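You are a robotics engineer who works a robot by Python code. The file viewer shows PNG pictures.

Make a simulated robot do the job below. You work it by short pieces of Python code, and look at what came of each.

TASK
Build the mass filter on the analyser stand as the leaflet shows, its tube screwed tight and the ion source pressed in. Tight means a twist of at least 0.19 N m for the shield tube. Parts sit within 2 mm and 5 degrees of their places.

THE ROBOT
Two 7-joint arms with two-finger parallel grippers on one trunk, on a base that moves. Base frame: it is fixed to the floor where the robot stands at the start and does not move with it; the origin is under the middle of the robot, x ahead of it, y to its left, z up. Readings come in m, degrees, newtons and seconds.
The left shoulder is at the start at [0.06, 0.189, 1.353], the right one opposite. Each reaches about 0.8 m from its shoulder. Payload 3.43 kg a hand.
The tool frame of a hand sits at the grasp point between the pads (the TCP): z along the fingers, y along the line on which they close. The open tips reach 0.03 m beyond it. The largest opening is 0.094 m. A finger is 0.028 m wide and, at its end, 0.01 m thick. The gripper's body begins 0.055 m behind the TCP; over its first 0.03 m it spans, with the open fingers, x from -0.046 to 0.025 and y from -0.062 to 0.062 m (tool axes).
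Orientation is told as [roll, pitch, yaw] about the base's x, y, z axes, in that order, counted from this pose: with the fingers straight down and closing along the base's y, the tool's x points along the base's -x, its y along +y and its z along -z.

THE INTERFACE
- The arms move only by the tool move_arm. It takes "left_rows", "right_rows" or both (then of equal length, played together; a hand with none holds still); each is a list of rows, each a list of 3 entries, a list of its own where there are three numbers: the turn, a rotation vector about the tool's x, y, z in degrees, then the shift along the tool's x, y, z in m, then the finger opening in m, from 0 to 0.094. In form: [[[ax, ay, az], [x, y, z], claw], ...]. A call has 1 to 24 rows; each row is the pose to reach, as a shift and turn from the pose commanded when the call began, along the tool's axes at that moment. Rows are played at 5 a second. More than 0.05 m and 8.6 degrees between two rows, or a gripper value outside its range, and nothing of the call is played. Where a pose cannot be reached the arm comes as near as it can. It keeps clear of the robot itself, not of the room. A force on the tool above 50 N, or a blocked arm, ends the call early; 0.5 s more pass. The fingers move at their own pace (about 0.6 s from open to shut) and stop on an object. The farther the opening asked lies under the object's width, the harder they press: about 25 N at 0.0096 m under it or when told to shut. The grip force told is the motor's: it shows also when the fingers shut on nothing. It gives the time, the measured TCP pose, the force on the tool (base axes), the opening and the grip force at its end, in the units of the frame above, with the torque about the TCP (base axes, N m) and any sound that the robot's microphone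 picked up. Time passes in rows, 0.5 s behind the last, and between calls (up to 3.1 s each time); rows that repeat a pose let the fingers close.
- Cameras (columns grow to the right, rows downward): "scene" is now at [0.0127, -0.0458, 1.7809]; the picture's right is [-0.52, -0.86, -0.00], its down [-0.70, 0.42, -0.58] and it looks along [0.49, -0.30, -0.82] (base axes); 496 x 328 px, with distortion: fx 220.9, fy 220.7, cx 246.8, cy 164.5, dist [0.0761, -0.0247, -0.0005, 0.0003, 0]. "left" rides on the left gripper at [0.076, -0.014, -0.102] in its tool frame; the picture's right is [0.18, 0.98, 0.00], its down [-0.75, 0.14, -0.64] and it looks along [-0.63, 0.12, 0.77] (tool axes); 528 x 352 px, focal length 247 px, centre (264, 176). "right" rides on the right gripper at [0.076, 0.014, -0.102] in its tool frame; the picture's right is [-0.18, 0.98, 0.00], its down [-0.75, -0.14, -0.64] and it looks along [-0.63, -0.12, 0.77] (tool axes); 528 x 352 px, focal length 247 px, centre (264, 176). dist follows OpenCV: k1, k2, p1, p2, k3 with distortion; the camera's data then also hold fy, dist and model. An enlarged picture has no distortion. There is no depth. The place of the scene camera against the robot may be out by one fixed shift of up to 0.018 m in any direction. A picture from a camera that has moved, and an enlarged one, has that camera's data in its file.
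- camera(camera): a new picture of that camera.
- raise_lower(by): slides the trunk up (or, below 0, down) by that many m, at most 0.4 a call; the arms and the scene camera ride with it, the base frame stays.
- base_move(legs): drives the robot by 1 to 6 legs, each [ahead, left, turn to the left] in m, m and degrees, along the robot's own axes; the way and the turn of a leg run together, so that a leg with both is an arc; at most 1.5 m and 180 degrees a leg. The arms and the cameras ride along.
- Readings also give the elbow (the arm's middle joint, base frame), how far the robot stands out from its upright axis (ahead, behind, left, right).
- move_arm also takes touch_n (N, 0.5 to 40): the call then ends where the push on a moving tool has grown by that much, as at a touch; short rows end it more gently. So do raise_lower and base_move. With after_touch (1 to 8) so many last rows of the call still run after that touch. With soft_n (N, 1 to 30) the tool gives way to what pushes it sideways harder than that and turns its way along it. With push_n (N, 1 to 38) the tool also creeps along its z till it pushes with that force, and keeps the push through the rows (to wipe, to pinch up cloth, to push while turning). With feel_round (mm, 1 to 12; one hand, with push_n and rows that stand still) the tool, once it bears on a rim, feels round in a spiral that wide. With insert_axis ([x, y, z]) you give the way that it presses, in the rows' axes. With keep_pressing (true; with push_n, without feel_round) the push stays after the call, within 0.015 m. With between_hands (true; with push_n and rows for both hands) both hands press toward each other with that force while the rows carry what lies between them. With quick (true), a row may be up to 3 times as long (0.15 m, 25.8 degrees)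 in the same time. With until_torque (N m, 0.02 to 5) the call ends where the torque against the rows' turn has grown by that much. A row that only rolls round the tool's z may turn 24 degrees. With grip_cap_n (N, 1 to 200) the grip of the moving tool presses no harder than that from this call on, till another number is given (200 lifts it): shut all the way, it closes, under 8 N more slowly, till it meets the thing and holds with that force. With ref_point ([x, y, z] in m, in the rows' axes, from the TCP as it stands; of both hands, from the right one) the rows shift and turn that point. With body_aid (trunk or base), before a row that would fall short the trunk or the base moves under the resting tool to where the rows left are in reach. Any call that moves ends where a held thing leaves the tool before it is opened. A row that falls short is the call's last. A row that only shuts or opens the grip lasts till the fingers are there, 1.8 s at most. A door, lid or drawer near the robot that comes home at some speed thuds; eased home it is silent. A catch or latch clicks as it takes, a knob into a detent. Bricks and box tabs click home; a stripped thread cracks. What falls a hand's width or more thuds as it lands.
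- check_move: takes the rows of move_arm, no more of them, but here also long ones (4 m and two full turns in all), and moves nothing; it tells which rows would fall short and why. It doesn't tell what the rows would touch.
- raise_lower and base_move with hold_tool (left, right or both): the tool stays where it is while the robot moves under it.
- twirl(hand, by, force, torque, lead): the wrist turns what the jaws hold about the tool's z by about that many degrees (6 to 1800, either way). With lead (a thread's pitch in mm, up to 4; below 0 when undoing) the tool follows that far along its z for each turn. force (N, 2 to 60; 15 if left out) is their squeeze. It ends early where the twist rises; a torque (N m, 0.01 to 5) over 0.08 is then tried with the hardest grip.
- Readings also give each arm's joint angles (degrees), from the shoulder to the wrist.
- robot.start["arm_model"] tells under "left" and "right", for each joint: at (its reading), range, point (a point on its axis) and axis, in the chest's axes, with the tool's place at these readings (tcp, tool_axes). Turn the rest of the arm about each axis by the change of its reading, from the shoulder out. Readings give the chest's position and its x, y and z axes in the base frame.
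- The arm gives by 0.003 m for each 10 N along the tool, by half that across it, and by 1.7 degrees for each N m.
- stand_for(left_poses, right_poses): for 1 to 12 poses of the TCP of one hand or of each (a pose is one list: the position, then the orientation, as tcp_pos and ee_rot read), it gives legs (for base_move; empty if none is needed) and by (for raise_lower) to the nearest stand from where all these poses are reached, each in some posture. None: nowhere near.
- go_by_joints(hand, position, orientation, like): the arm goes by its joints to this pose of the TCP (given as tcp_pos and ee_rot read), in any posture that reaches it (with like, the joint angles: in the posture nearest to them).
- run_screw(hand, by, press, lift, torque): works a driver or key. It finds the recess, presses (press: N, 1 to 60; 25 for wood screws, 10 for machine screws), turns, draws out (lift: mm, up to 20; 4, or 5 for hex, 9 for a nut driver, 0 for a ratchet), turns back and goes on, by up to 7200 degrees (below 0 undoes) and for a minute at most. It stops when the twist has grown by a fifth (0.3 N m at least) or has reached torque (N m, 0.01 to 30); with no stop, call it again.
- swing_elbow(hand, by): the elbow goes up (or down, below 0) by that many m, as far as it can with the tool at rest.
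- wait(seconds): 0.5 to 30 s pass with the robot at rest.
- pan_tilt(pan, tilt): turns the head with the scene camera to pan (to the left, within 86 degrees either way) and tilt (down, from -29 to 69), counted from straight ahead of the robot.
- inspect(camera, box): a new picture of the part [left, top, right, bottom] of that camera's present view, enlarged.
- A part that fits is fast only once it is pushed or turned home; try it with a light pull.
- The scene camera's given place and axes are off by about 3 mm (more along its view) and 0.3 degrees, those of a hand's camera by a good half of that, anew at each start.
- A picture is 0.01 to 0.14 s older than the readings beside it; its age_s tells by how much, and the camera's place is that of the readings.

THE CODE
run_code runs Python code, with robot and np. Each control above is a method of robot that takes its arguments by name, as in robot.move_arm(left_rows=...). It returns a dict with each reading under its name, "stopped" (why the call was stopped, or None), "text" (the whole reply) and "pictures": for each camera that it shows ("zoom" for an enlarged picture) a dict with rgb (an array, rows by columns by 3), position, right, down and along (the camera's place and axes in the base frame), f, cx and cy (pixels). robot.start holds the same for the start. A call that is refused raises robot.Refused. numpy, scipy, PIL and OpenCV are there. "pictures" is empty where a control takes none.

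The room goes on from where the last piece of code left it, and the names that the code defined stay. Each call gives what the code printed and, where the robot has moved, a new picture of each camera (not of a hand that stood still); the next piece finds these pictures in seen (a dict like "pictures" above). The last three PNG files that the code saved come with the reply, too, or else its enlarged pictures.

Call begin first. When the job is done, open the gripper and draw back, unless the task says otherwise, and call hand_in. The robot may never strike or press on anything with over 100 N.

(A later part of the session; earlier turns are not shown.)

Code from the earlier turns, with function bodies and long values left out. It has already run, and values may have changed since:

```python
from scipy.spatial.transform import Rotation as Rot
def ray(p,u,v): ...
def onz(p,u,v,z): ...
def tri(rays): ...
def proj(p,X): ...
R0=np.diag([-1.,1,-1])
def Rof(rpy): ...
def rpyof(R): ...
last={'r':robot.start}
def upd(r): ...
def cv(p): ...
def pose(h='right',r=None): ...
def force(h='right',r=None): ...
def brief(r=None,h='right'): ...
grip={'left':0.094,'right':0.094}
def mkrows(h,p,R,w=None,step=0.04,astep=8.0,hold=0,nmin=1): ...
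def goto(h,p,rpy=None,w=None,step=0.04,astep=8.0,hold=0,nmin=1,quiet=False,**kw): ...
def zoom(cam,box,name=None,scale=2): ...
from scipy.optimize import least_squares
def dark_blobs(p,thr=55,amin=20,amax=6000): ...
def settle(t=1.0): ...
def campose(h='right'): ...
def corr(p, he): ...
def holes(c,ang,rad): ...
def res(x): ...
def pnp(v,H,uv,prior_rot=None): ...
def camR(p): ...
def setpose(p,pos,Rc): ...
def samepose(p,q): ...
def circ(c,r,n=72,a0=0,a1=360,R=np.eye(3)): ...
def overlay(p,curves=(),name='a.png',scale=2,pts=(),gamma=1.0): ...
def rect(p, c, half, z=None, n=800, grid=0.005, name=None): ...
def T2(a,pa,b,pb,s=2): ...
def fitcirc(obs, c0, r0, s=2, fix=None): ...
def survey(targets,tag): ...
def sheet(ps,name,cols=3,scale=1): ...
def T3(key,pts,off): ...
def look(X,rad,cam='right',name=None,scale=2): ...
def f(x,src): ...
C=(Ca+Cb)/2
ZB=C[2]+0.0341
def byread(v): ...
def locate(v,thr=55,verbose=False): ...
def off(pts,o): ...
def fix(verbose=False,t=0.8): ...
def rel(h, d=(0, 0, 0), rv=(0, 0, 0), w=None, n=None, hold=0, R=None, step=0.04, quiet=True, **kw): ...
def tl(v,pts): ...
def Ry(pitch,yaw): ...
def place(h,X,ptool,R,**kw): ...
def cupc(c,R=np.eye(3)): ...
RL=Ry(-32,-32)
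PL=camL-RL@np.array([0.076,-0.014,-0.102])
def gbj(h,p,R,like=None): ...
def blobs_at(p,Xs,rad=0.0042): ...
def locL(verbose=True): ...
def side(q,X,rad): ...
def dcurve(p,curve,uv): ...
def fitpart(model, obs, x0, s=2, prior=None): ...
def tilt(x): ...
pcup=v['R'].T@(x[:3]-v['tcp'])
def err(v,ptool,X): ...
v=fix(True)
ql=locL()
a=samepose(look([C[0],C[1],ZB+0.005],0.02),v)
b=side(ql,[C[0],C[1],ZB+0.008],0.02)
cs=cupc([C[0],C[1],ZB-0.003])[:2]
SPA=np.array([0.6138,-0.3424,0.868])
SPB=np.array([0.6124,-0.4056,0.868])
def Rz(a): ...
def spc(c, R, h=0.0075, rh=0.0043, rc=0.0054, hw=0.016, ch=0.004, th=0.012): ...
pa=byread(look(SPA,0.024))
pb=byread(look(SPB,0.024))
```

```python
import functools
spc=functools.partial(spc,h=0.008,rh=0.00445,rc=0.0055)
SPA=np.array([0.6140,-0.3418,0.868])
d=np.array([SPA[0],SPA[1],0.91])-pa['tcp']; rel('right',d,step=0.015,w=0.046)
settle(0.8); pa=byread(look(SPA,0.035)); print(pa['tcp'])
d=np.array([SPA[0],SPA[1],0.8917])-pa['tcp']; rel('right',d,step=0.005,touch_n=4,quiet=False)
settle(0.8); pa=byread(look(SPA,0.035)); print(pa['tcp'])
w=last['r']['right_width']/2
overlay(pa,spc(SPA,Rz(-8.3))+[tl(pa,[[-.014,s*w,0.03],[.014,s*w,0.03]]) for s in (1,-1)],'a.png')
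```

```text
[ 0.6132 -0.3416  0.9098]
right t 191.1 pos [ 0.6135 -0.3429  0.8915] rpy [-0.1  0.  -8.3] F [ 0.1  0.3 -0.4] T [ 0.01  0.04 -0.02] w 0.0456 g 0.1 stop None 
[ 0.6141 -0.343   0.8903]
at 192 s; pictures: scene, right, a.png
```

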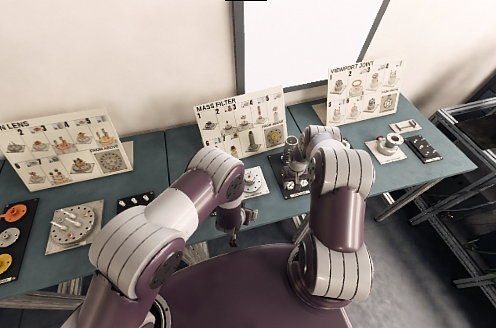

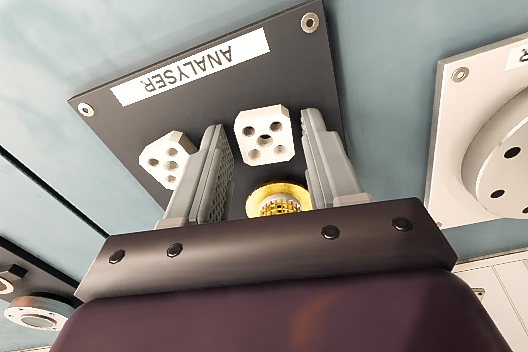

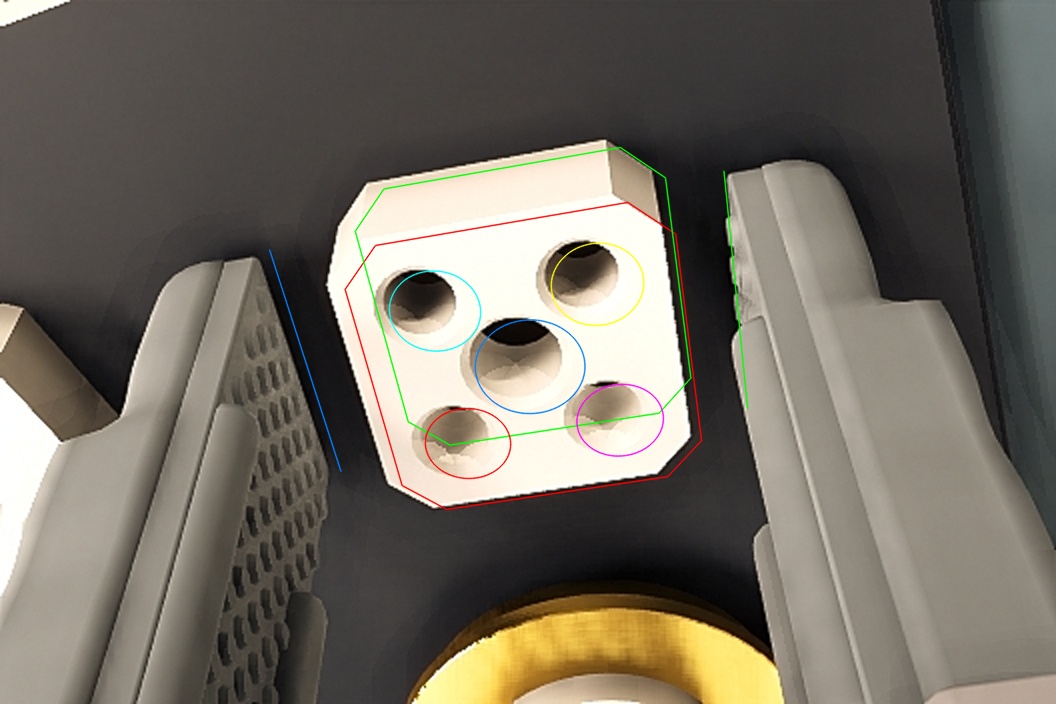

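```python
rel('right',w=0.0,hold=6,grip_cap_n=16,quiet=False)
rel('right',[0,0,0.02],step=0.01)
rel('right',[0,0,0.08],step=0.03,quiet=False)
psp=np.array([0,0,0.024])
goto('right',[0.66,-0.22,1.0],[0,0,0],quiet=True)
place('right',[C[0],C[1],ZB+0.012+0.022],psp,Ry(0,0.25),step=0.02)
v=fix(True); ql=locL()
Xs=v['tcp']+v['R']@psp
a=samepose(look(Xs,0.026),v); b=side(ql,Xs-[0,0,0.015],0.032)
Rs=v['R']@R0
overlay(a,spc(Xs,Rs),'a.png'); overlay(b,spc(Xs,Rs)[:2],'b.png')
```

```text
right t 194.1 pos [ 0.6133 -0.3435  0.8914] rpy [ 0.  -0.1 -8.3] F [-0.4  1.1 -0.2] T [-0.01  0.01 -0.02] w 0.0319 g 15.1 stop None 
right t 196.0 pos [ 0.616  -0.3413  0.9936] rpy [ 0.   0.1 -8.3] F [ 0.3 -0.4  0.2] T [-0.01 -0.01 -0.02] w 0.0319 g 14.7 stop None 
right t 198.4 pos [ 0.6806 -0.1663  0.967 ] rpy [0.  0.  0.3] F [ 0.1 -0.3  0. ] T [-0.01 -0.   -0.01] w 0.0319 g 14.8 stop None 
locate n 5 shift [ 0.09  0.09 -0.49] rot [ 0.04  0.01 -0.03] err 0.01
left n 5 shift [-1.71 -1.76 -2.11] rot [-0.06  0.11 -0.21] err 0.025
at 199 s; pictures: scene, right, a.png, b.png
```

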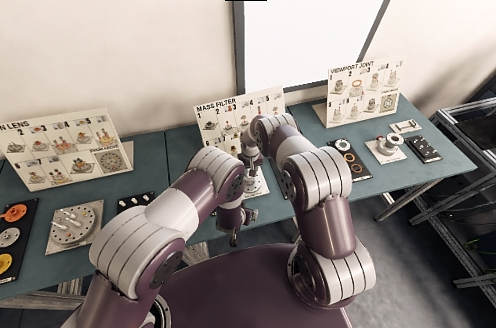

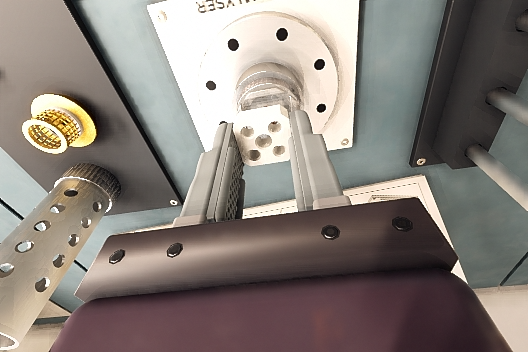

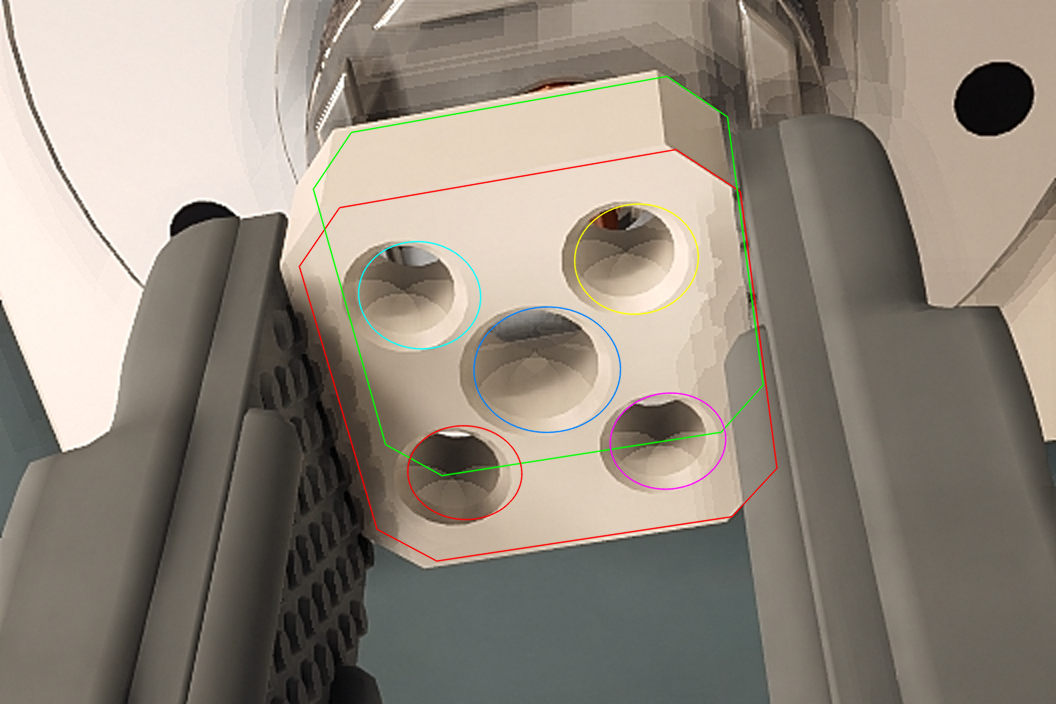

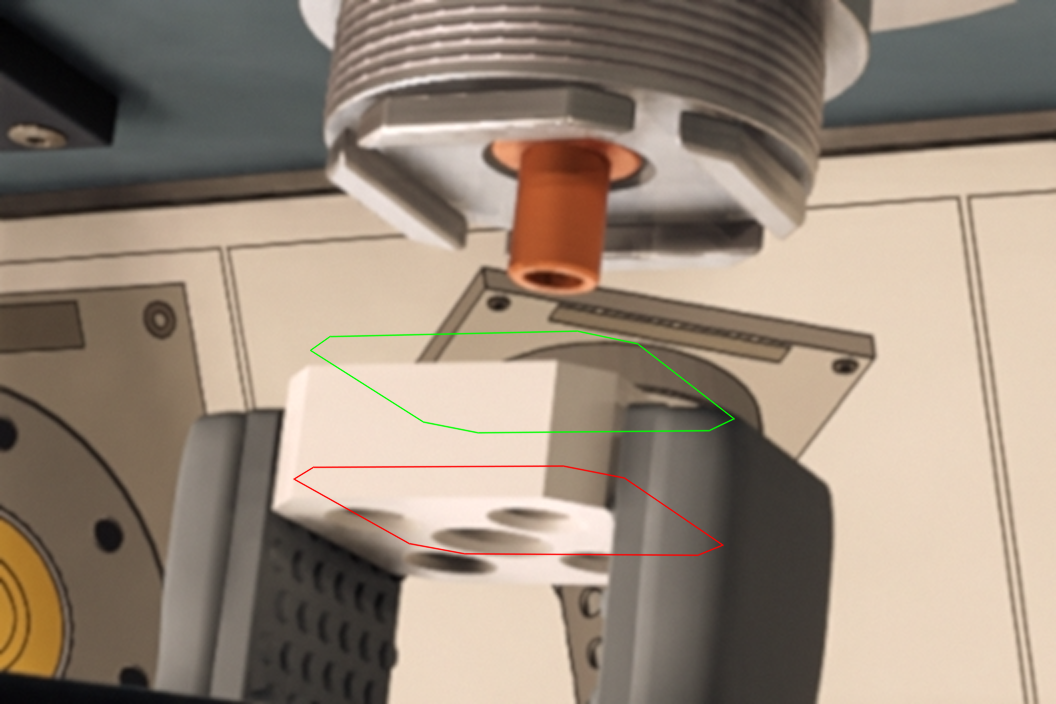

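```python
def fitsp(obs,X0,R0_,s=2):
    def f(x):
        cs=spc(x[:3],Rot.from_rotvec(x[3:]).as_matrix()@R0_); out=[]
        for p,k,i,uv in obs:
            X=cs[k][i]; z=(X-p['position'])@p['along']; out+=list((proj(p,X)-np.array(uv)/s)*z/p['f']*1000)
        return out
    q=least_squares(f,np.r_[X0,0,0,0],x_scale=1e-3); return q.x[:3],Rot.from_rotvec(q.x[3:]).as_matrix()@R0_,np.round(q.fun,2)
obs=[(a,1,3,(657,71)),(a,1,4,(333,129)),(a,0,3,(665,146)),(a,0,5,(281,262)),(a,0,7,(425,568)),(a,0,0,(728,521)),(b,1,3,(557,360)),(b,1,4,(306,367)),(b,1,5,(290,380)),(b,0,3,(545,496)),(b,0,5,(274,511))]
X,Rs2,e=fitsp(obs,Xs,Rs); print((X-[C[0],C[1],ZB])*1000,Rot.from_matrix(Rs2).as_euler('xyz',degrees=True),e)
psp=v['R'].T@(X-v['tcp']); Rsp=v['R'].T@Rs2; print(psp)
w=0.016
overlay(b,spc(X,Rs2)+[tl(v,[[-.014,s*w,0.03],[.014,s*w,0.03],[.014,s*(w+.01),0.03],[-.014,s*(w+.01),0.03],[-.014,s*w,0.03]]) for s in (1,-1)],'b.png')
overlay(a,spc(X,Rs2),'a.png')
```

```text
[-2.229  -2.5277 37.0131] [-0.3891 -0.0715  0.4042] [-0.01 -0.11  0.03 -0.02  0.11 -0.17 -0.04  0.28 -0.08 -0.   -0.14 -0.02  0.05 -0.    0.24 -0.03 -0.04  0.05 -0.07  0.03 -0.05 -0.03]
[ 0.0021 -0.0005  0.0207]
at 199 s; pictures: b.png, a.png
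```

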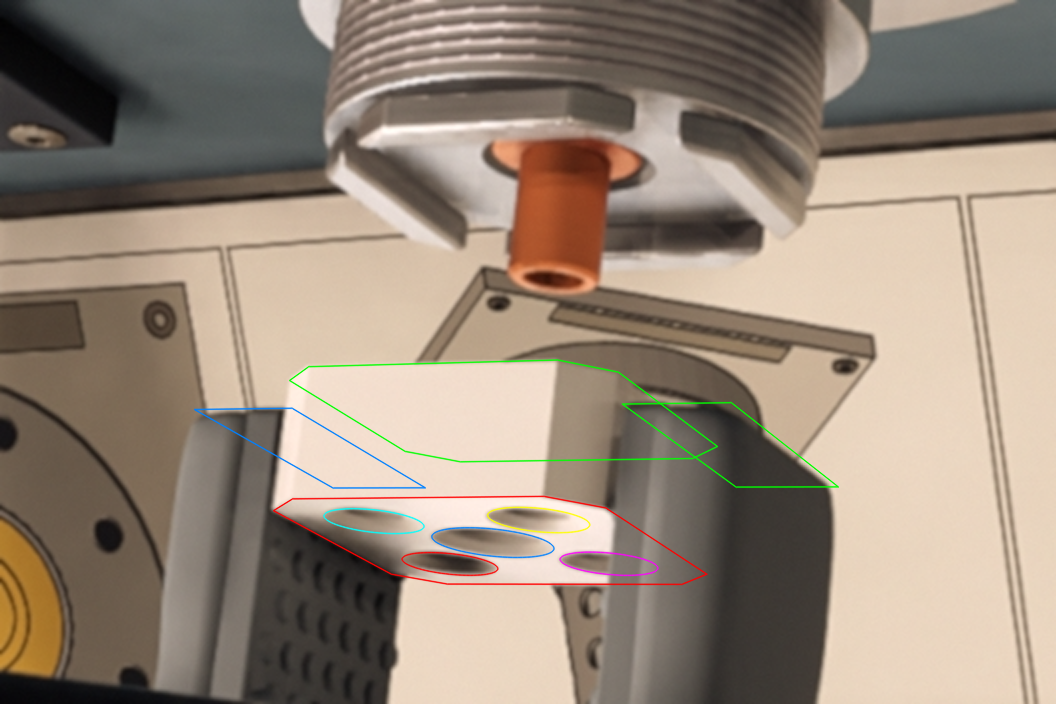

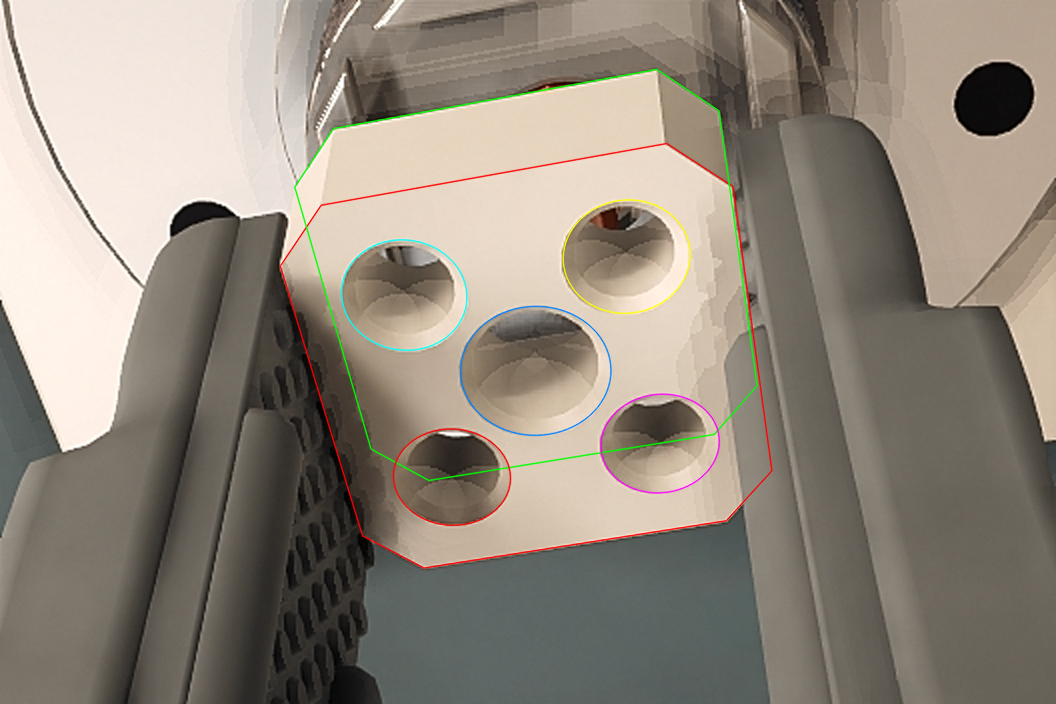

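```python
def path(h,ds,rvs=None,R=None,w=None,**kw):
    R=pose(h)[1] if R is None else R
    rvs=[np.zeros(3)]*len(ds) if rvs is None else rvs
    rows=[[list(map(float,R.T@np.asarray(rv,float))),list(map(float,R.T@np.asarray(d,float))),float(grip[h] if w is None else w)] for d,rv in zip(ds,rvs)]
    r=upd(robot.move_arm(**{h+'_rows':rows},**kw))
    if r['stopped']: brief(r,h)
    return r
def servo(ptool,X,Rpart=None,Rgoal=None,tol=0.00025,ztol=0.0007,atol=0.3,it=6,det=(0,0.003,0.004),fixer=None,verbose=True):
    fixer=fixer or fix
    det=np.array(det,float)
    for i in range(it+1):
        v=fixer(); rv=np.zeros(3)
        if Rgoal is not None: rv=Rot.from_matrix(Rgoal@(v['R']@Rpart).T).as_rotvec(degrees=True)
        e=err(v,ptool,X)
        if verbose: print(' servo',i,np.round(e*1000,2),np.round(rv,2),v.get('n'))
        if (np.linalg.norm(e[:2])<tol and abs(e[2])<ztol and np.abs(rv).max()<atol) or i==it: return v
        if np.abs(rv).max()<atol*0.8: rv=np.zeros(3)
        Rn=Rot.from_rotvec(rv,degrees=True).as_matrix()@v['R']
        d=np.asarray(X)-Rn@ptool-v['tcp']
        n=int(np.ceil(np.linalg.norm(d)/0.01))
        ds=[(d+det)*(k+1)/n for k in range(n)]+[d+det,d+det*0.6,d+det*0.3,d]
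        rs=[rv*(k+1)/n for k in range(n)]+[rv]*4
        path('right',ds,rs,R=v['R'])
RS=Rz(0.25)
v=servo(psp,[C[0],C[1],ZB+0.012+0.0135],Rsp,RS)
```

```text
servo 0 [  2.15   2.53 -11.47] [ 0.38  0.06 -0.16] 5
 servo 1 [-0.51  0.24 -1.02] [ 0.36  0.05 -0.16] 5
 servo 2 [0.13 1.12 0.67] [-0.19  0.05  0.34] 5
 servo 3 [ 0.35 -0.6  -0.41] [-0.23  0.   -0.16] 5
 servo 4 [ 0.   -0.3   0.04] [-0.23  0.01 -0.16] 5
 servo 5 [-0.14  0.05 -0.14] [-0.21  0.05 -0.15] 5
at 211 s; pictures: scene, right, 307_zoom.png, 310_zoom.png, 313_zoom.png
```

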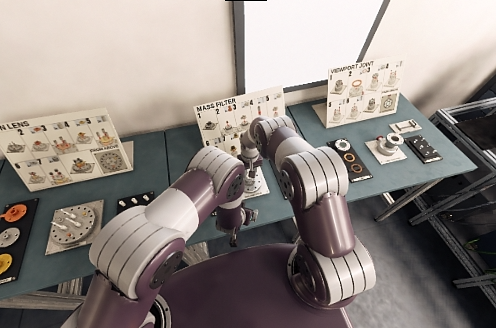

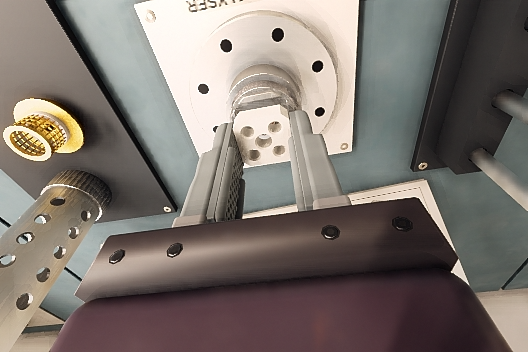

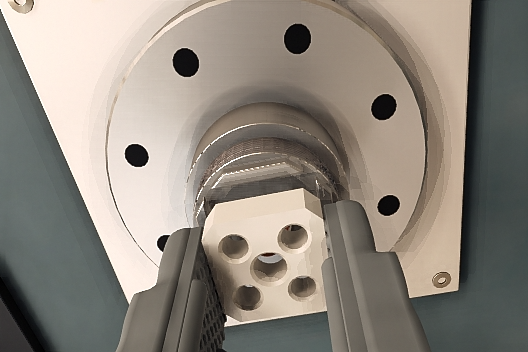

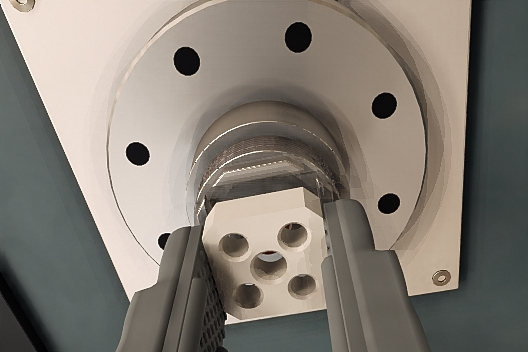

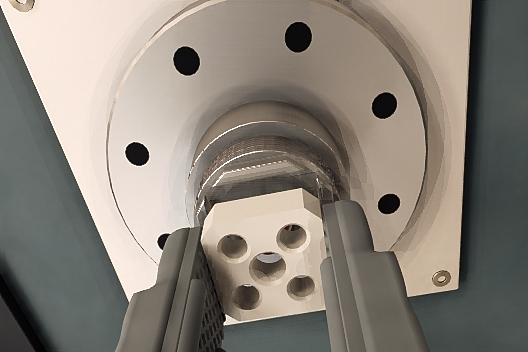

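```python
def views2(v,X,rad=0.026,name='a.png',ql_=None):
    a=samepose(look(X,rad),v); b=side(ql_ or ql,X,rad); sheet([a,b],name,cols=2,scale=1.5); return a,b
XS=np.array([C[0],C[1],ZB+0.012])
rel('right',[0,0,-0.008],n=5,touch_n=3,R=v['R'],quiet=False)
v=fix(); e=err(v,psp,XS); print(e*1000)
if np.linalg.norm(e[:2])<0.0007:
    rel('right',[e[0]*0.5,e[1]*0.5,e[2]+0.0018],n=4,touch_n=3,R=v['R'],quiet=False)
    v=fix(); e=err(v,psp,XS); print(e*1000); brief()
a,b=views2(v,XS-[0,0,0.004])
```

```text
right t 212.2 pos [ 0.6824 -0.1664  0.9481] rpy [0.7 0.1 0.3] F [ 0.5 -0.  -0.5] T [ 0.03  0.01 -0.02] w 0.0319 g 15.0 stop None 
[-0.058   0.9143 -6.4723]
at 213 s; pictures: scene, right, a.png
```

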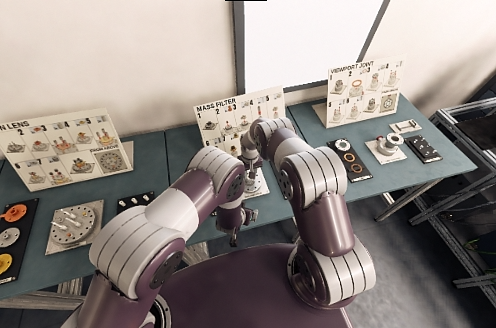

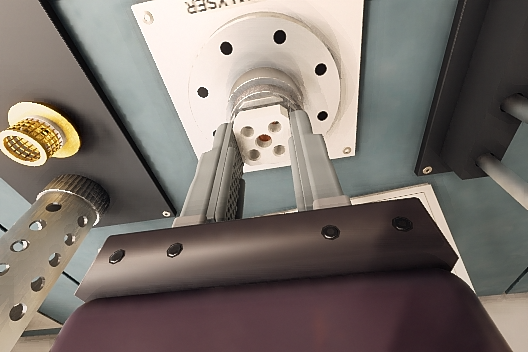

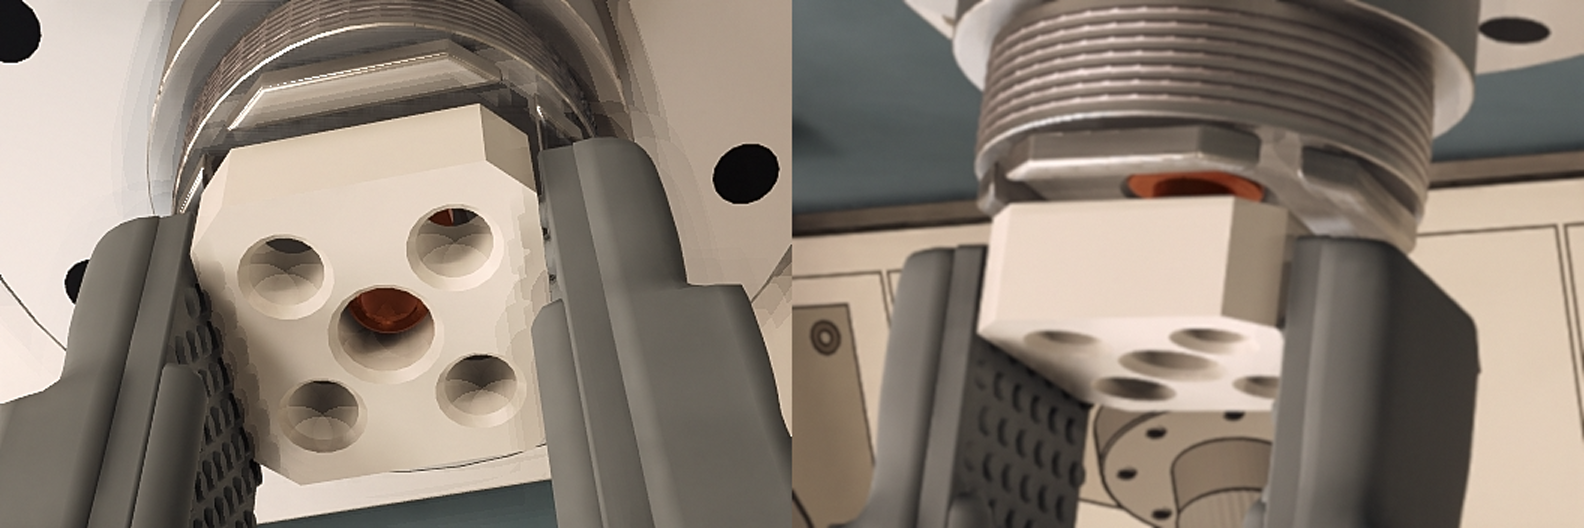

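```python
rel('right',[0,0.0009,-0.0015],n=3,touch_n=3,R=v['R'])
v=fix(); e=err(v,psp,XS); print(e*1000); brief()
if np.linalg.norm(e[:2])<0.0007:
    rel('right',[e[0]*0.5,e[1]*0.5,e[2]+0.0018],n=4,touch_n=3,R=v['R'],quiet=False)
    v=fix(); e=err(v,psp,XS); print(e*1000); brief()
a,b=views2(v,XS-[0,0,0.004])
```

```text
[-0.51   -0.4482 -4.7416]
right t 214.6 pos [ 0.6836 -0.1654  0.9468] rpy [0.6 0.1 0.3] F [-0.3 -0.9 -0.6] T [ 0.01  0.03 -0.02] w 0.0319 g 14.8 stop None 
right t 216.1 pos [ 0.6834 -0.1639  0.946 ] rpy [0.7 0.1 0.3] F [-0.1 -0.3 -0.9] T [0.   0.   0.01] w 0.0319 g 14.3 stop stopped in row 4 (right hand): the force on the tool changed by as much as was asked; the commanded pose now lies on the row's line, as far along as the tool got 
[-0.2365 -0.0304 -3.4016]
right t 216.9 pos [ 0.6835 -0.1635  0.946 ] rpy [0.5 0.1 0.3] F [-0.9 -0.8  0.8] T [-0.01 -0.    0.01] w 0.0319 g 14.8 stop None
at 217 s; pictures: scene, right, a.png
```

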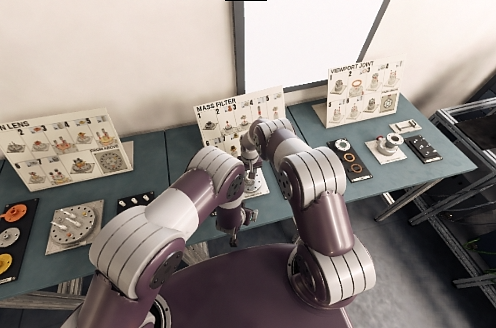

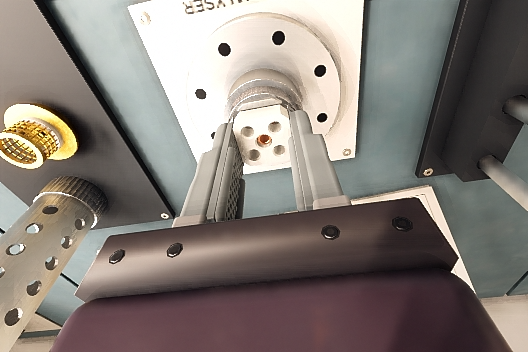

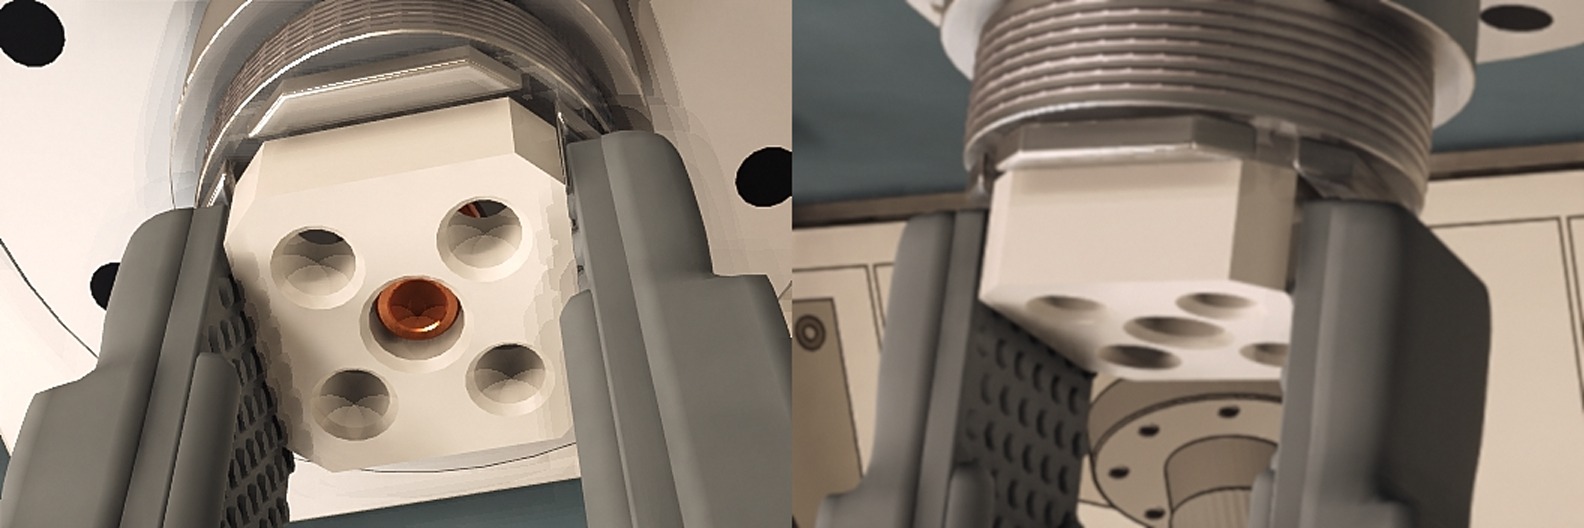

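```python
rel('right',[-0.0001,0,-0.0022],n=4,touch_n=5,R=v['R'],quiet=False)
v=fix(); e=err(v,psp,XS); print(e*1000); brief()
a,b=views2(v,XS-[0,0,0.004])
```

```text
right t 217.8 pos [ 0.6827 -0.1653  0.9424] rpy [0.5 0.1 0.3] F [-0.3 -1.9  3.1] T [-0.19 -0.07 -0.03] w 0.0319 g 14.6 stop None 
[ 0.1648 -0.1807 -2.2629]
right t 218.6 pos [ 0.6823 -0.1649  0.9424] rpy [0.5 0.  0.3] F [ 0.8 -1.5  3.1] T [-0.08 -0.06  0.02] w 0.0319 g 15.1 stop None
at 219 s; pictures: scene, a.png
```

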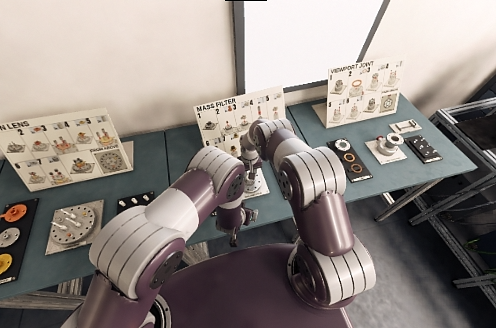

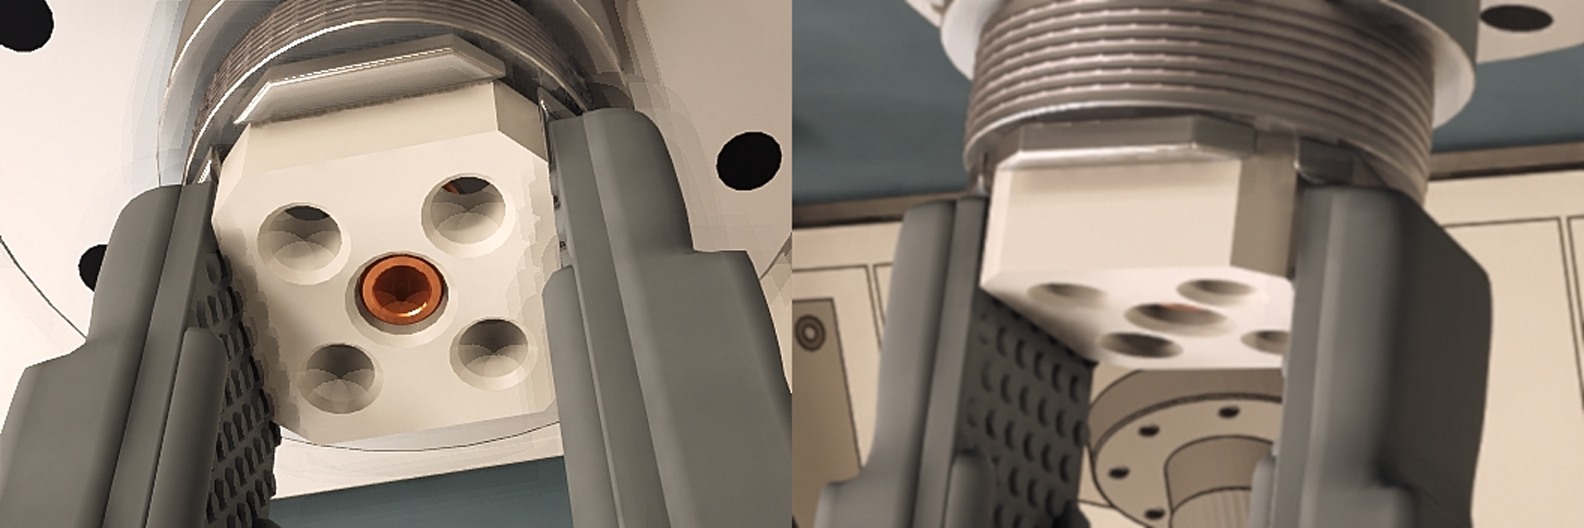

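```python
rel('right',[0,0,0.0006],n=1,R=v['R'])
rel('right',w=0.040,hold=3,quiet=False)
rel('right',[0,0,0.02],n=3)
goto('right',[0.675,-0.165,0.985],[0,0,0],w=0.06)
v=fix(True); ql=locL()
a=samepose(look(XS,0.024),v); b=side(ql,XS-[0,0,0.004],0.024)
overlay(a,spc(XS,RS),'a.png'); overlay(b,spc(XS,RS),'b.png')
```

```text
right t 220.2 pos [ 0.683  -0.1638  0.9441] rpy [0.6 0.2 0.3] F [ 0.2 -0.8  0.6] T [0.   0.02 0.04] w 0.0394 g 0.1 stop None 
right t 222.3 pos [ 0.6739 -0.1671  0.985 ] rpy [ 0.  -0.1 -0.2] F [-0.1  0.4  0. ] T [-0.02 -0.01  0.  ] w 0.0596 g 0.1 stop None 
locate n 5 shift [-1.06 -0.2  -0.2 ] rot [ 0.01 -0.01  0.  ] err 0.005
left n 5 shift [-1.76 -1.94 -2.12] rot [-0.07  0.12 -0.2 ] err 0.025
at 223 s; pictures: scene, right, a.png, b.png
```

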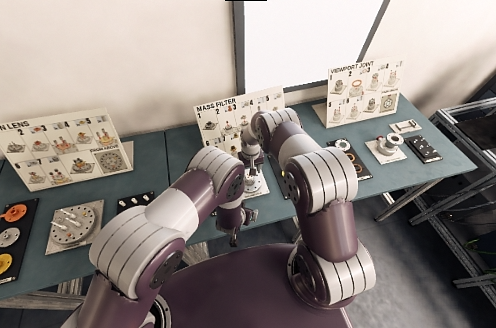

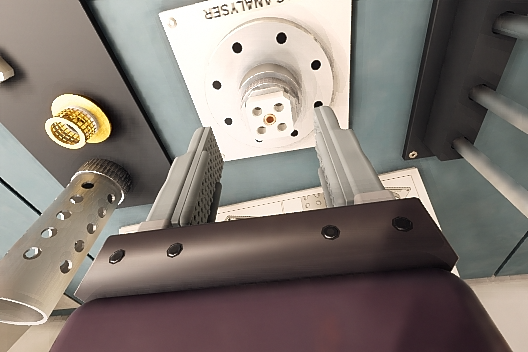

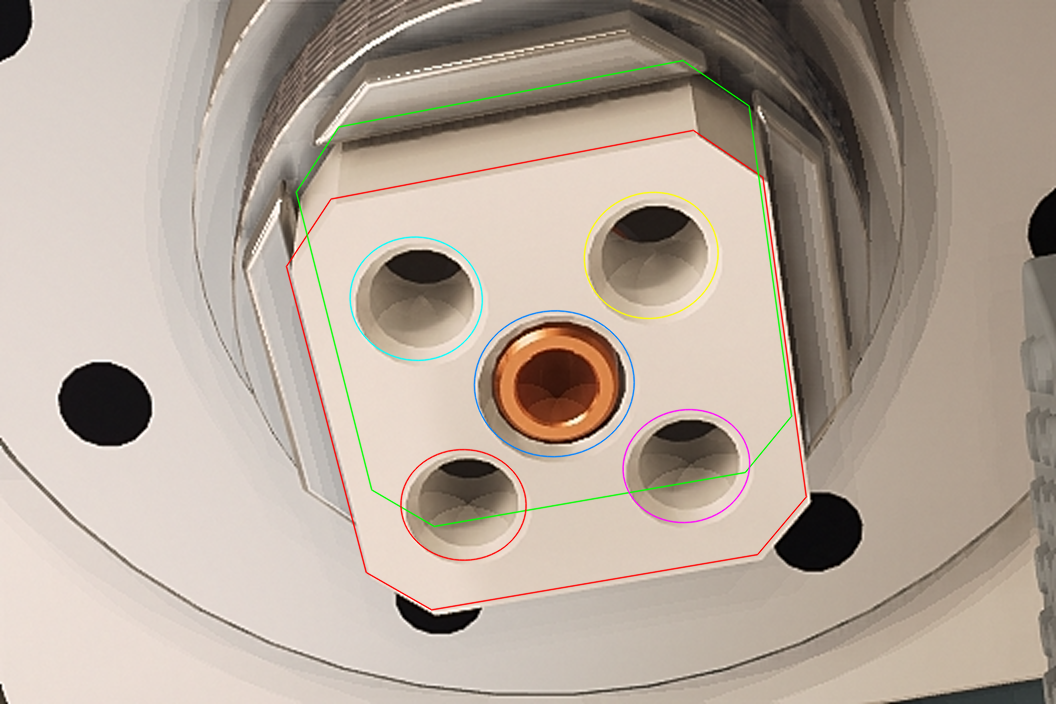

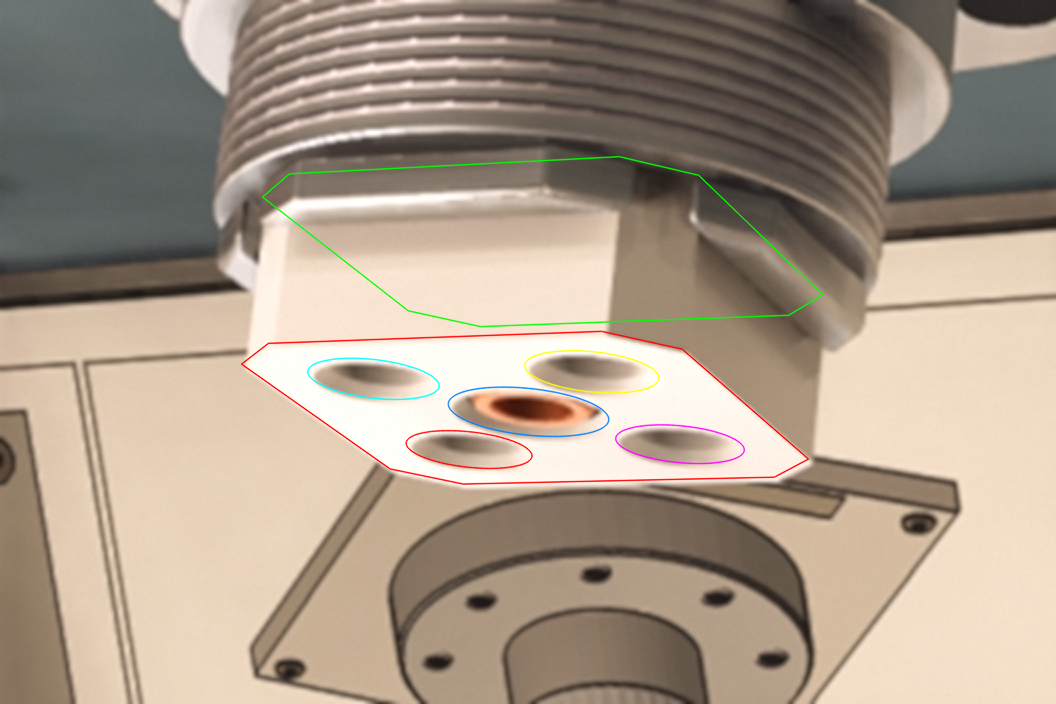

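```python
XS1=XS+[0.0002,0.0001,0]
goto('right',[0.68,-0.15,1.09],[0,0,20],w=0.094)
v=fix(True)
r1=samepose(look([0.68,0.0,0.94],0.10),v)
goto('right',[0.68,-0.16,1.04],[0,-15,80])
v=fix(True)
r2=samepose(look([0.68,0.0,0.93],0.10),v)
overlay(r1,[],'a.png'); overlay(r2,[],'b.png')
```

```text
right t 224.1 pos [ 0.6778 -0.1492  1.0864] rpy [-0.1  0.2 20.4] F [0.1 0.8 0.6] T [0.03 0.01 0.  ] w 0.0938 g 0.0 stop None 
locate n 8 shift [0.13 0.02 0.11] rot [-0.02  0.01  0.04] err 0.009
right t 227.0 pos [ 0.683  -0.1603  1.0431] rpy [ -0.3 -15.1  79.9] F [-0.7  0.2  0. ] T [ 0.    0.02 -0.02] w 0.0938 g 0.1 stop None 
locate n 4 shift [ 0.9  -0.65 -0.59] rot [ 0.03 -0.01  0.01] err 0.013
at 228 s; pictures: scene, right, a.png, b.png
```

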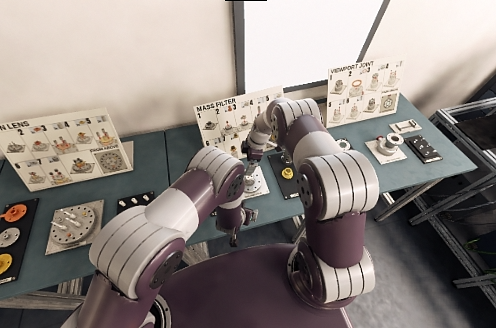

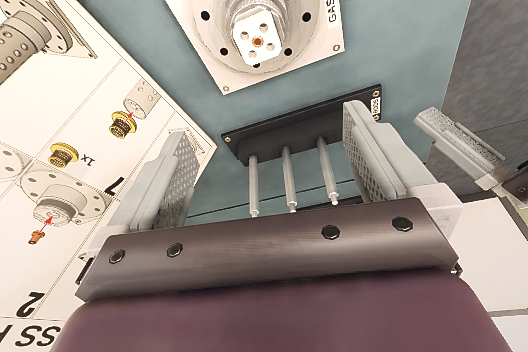

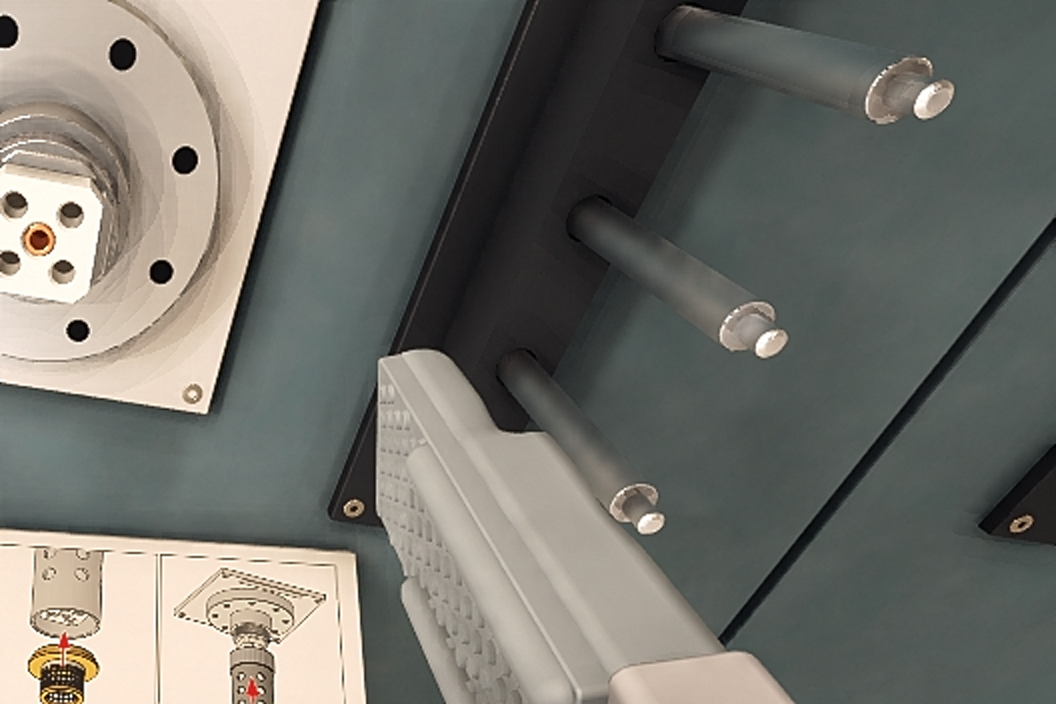

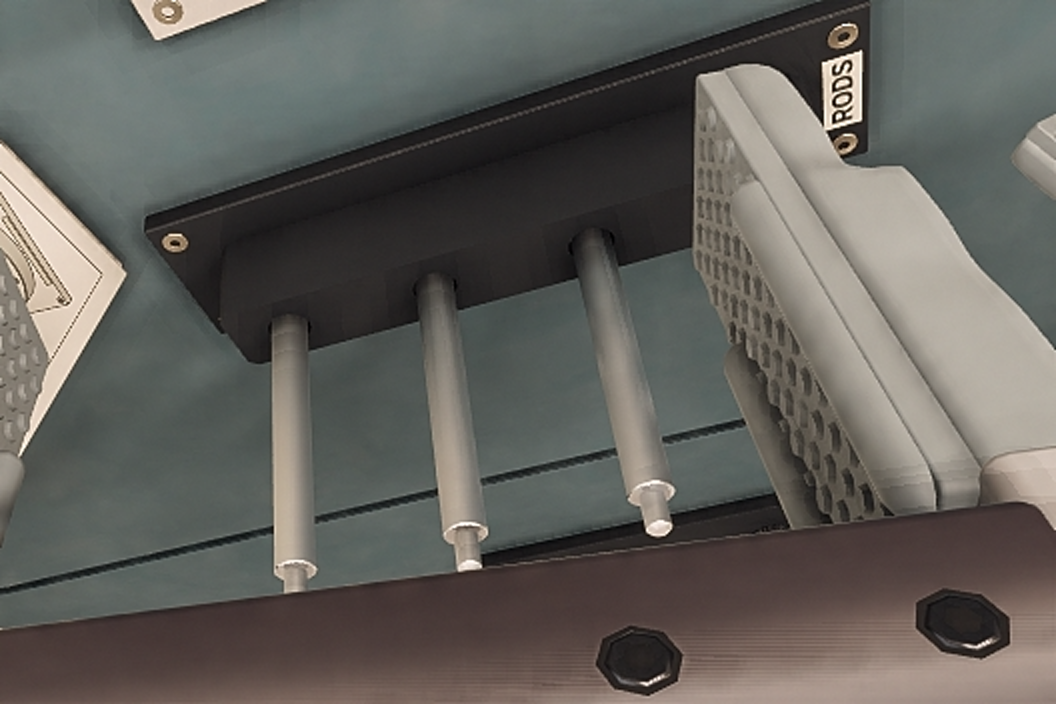

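```python
for n,pa_,pb_ in [('top2',(934,99),(659,527)),('sh2',(898,90),(652,491)),('rack2',(683,35),(592,243)),('sh3',(748,326),(465,532)),('rack3',(590,220),(435,285)),('sh4',(635,504),(296,571)),('rack4',(518,370),(290,325))]:
    print(n,T2(r1,pa_,r2,pb_))
X,_=T2(r1,(898,90),r2,(652,491)); z=(X-r2['position'])@r2['along']; print('dia',(676-628)/2*z/r2['f'],'pin',(672-645)/2*z/r2['f'])
goto('right',[0.68,-0.17,1.12],[0,0,45],w=0.03)
LPARK=np.array([0.50,0.24,1.12]); RLP=Ry(-38,0)
def left_out():
    goto('left',PL+[-0.02,0.02,0.08],RL,quiet=True); goto('left',LPARK,RLP)
def left_in():
    goto('left',PL+[-0.02,0.02,0.08],RL,quiet=True); goto('left',PL,RL,step=0.025)
left_out()
```

```text
top2 (array([0.6304, 0.0055, 0.9868]), 25.01)
sh2 (array([0.6302, 0.0063, 0.9757]), 24.77)
rack2 (array([0.6305, 0.0075, 0.886 ]), 24.63)
sh3 (array([0.6818, 0.0099, 0.9719]), 24.58)
rack3 (array([0.6811, 0.0076, 0.8844]), 24.37)
sh4 (array([0.7346, 0.0128, 0.9695]), 23.23)
rack4 (array([0.7329, 0.0097, 0.8816]), 23.44)
dia 0.012283091489579427 pin 0.006909238962888427
right t 229.4 pos [ 0.6782 -0.1702  1.1186] rpy [-0.1 -0.1 45. ] F [ 0.6 -0.1  0. ] T [0.01 0.   0.  ] w 0.0512 g 0.0 stop None 
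left t 233.1 pos [0.501  0.2417 1.1221] rpy [ -0.  -37.9  -0.2] F [-1.6 -0.6 -0.2] T [-0.04  0.    0.04] w 0.0935 g 0.0 stop None
at 233 s; pictures: scene, right, left
```

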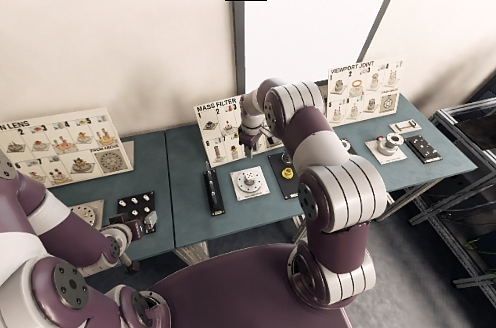

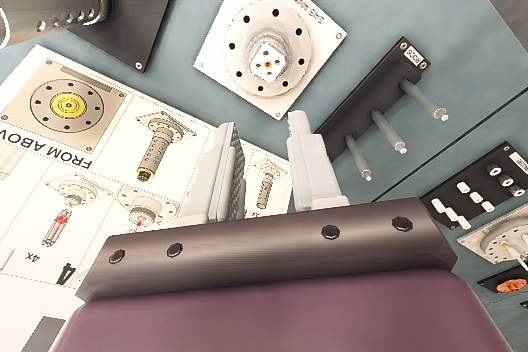

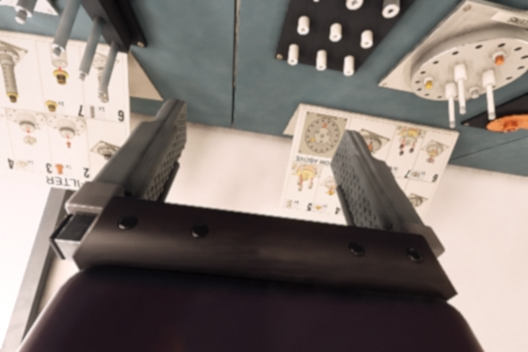

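```python
for n,pa_,pb_ in [('top2',(771,343),(659,527)),('sh2',(748,326),(652,491)),('rack2',(590,220),(592,243)),('sh3',(635,504),(465,532)),('rack3',(518,370),(435,285))]:
    print(n,T2(r1,pa_,r2,pb_))
X,_=T2(r1,(748,326),r2,(652,491)); z=(X-r2['position'])@r2['along']; print('dia',(676-628)/2*z/r2['f'],'pin',(672-645)/2*z/r2['f'])
print('sh1',onz(r1,898/2,90/2,X[2]),'sh4',onz(r2,296/2,571/2,X[2]))
goto('right',[0.62,-0.02,1.10],[0,0,45],w=0.03)
settle(1)
r3=byread(look([0.66,0.0,0.96],0.075)); overlay(r3,[],'a.png')
print(last['r']['right_joint angles'])
```

```text
top2 (array([0.6554, 0.0051, 0.9873]), 0.01)
sh2 (array([0.6552, 0.0059, 0.9764]), 0.25)
rack2 (array([0.6554, 0.0055, 0.8884]), 0.35)
sh3 (array([0.7059, 0.0065, 0.9763]), 0.19)
rack3 (array([0.7061, 0.0073, 0.8864]), 0.62)
dia 0.012531482165116114 pin 0.007048958717877814
sh1 [0.6054 0.0055 0.9764] sh4 [0.7562 0.0078 0.9764]
right t 235.0 pos [ 0.6193 -0.0201  1.1011] rpy [ 0.   0.2 45.1] F [ 0.3 -0.6 -0.4] T [ 0.02  0.02 -0.02] w 0.0306 g 0.1 stop None 
[-23.5, 23.4, 49.2, 67.6, 0.0, 39.8, -21.7]
at 236 s; pictures: scene, right, a.png
```

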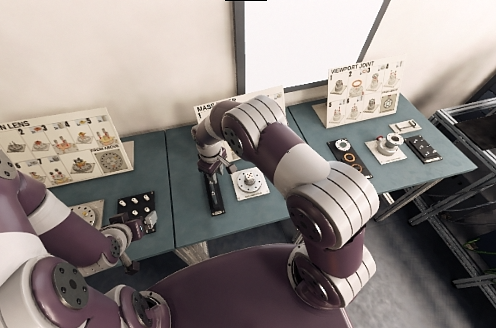

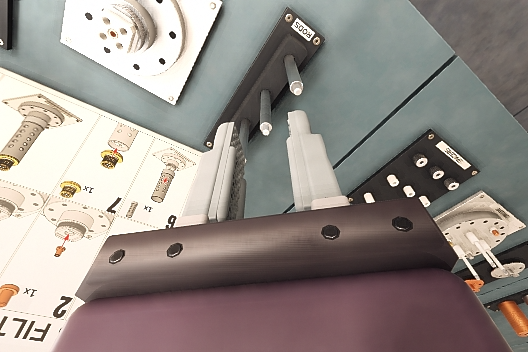

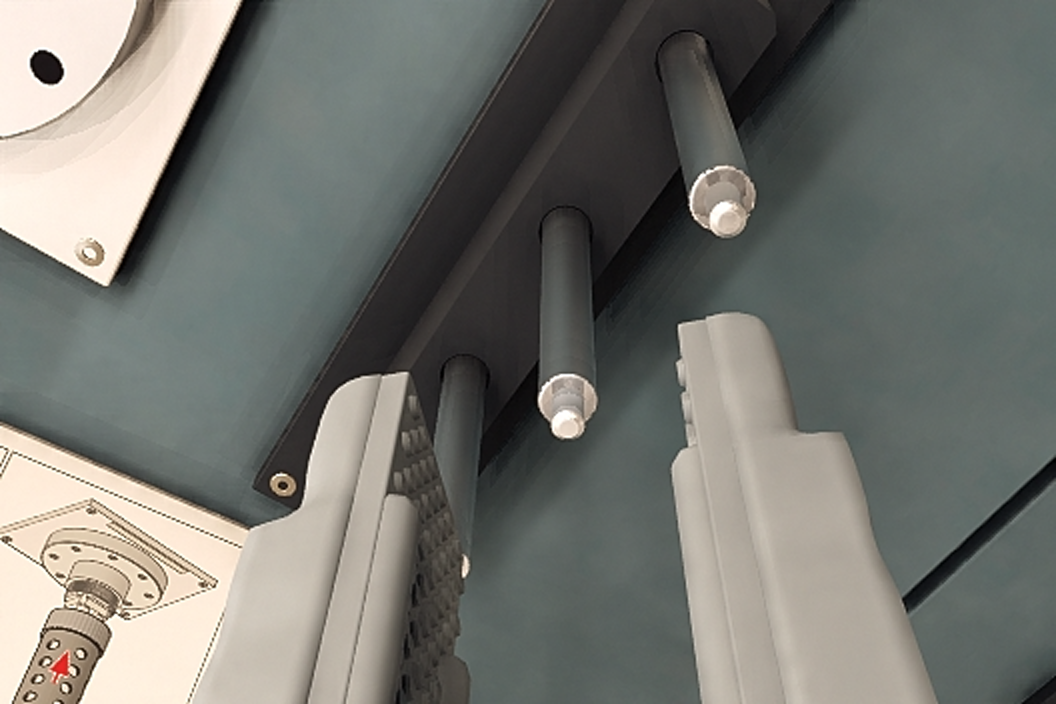

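```python
print(tri([ray(r1,898/2,90/2),ray(r3,722/2,197/2)]),tri([ray(r1,748/2,326/2),ray(r3,568/2,400/2),ray(r2,652/2,491/2)]))
RODS=[np.array(x) for x in ([0.6052,0.0055,0.9764],[0.6553,0.0057,0.9764],[0.7059,0.0065,0.9764],[0.7562,0.0075,0.9764])]
prod=np.array([-0.0100,0,0.014])   # top shoulder centre in the tool frame
def rodtop(c,R=np.eye(3)): return [circ(c,0.0061,R=R),circ(np.asarray(c)+R[:,2]*0.0105,0.0032,R=R)]
Rr=Ry(0,45)
place('right',RODS[0]+[0,0,0.04],prod,Rr,w=0.026,step=0.025)
settle(1); p1=byread(look(RODS[0],0.02)); overlay(p1,rodtop(RODS[0]),'a.png'); print(err(p1,prod,RODS[0])*1000)
```

```text
(array([0.6056, 0.004 , 0.9785]), [0.00022806625637594694, 0.0002280662563757648]) (array([0.6554, 0.0049, 0.9774]), [0.0003525503240054029, 0.0006214182109110697, 0.0005988432122614393])
right t 237.3 pos [0.6    0.0006 1.0287] rpy [-0.3 -0.3 45.1] F [-0.4  0.4 -0.8] T [ 0.01  0.   -0.01] w 0.0263 g 0.0 stop None 
[ -1.1149  -1.0926 -38.7129]
at 238 s; pictures: scene, right, a.png
```

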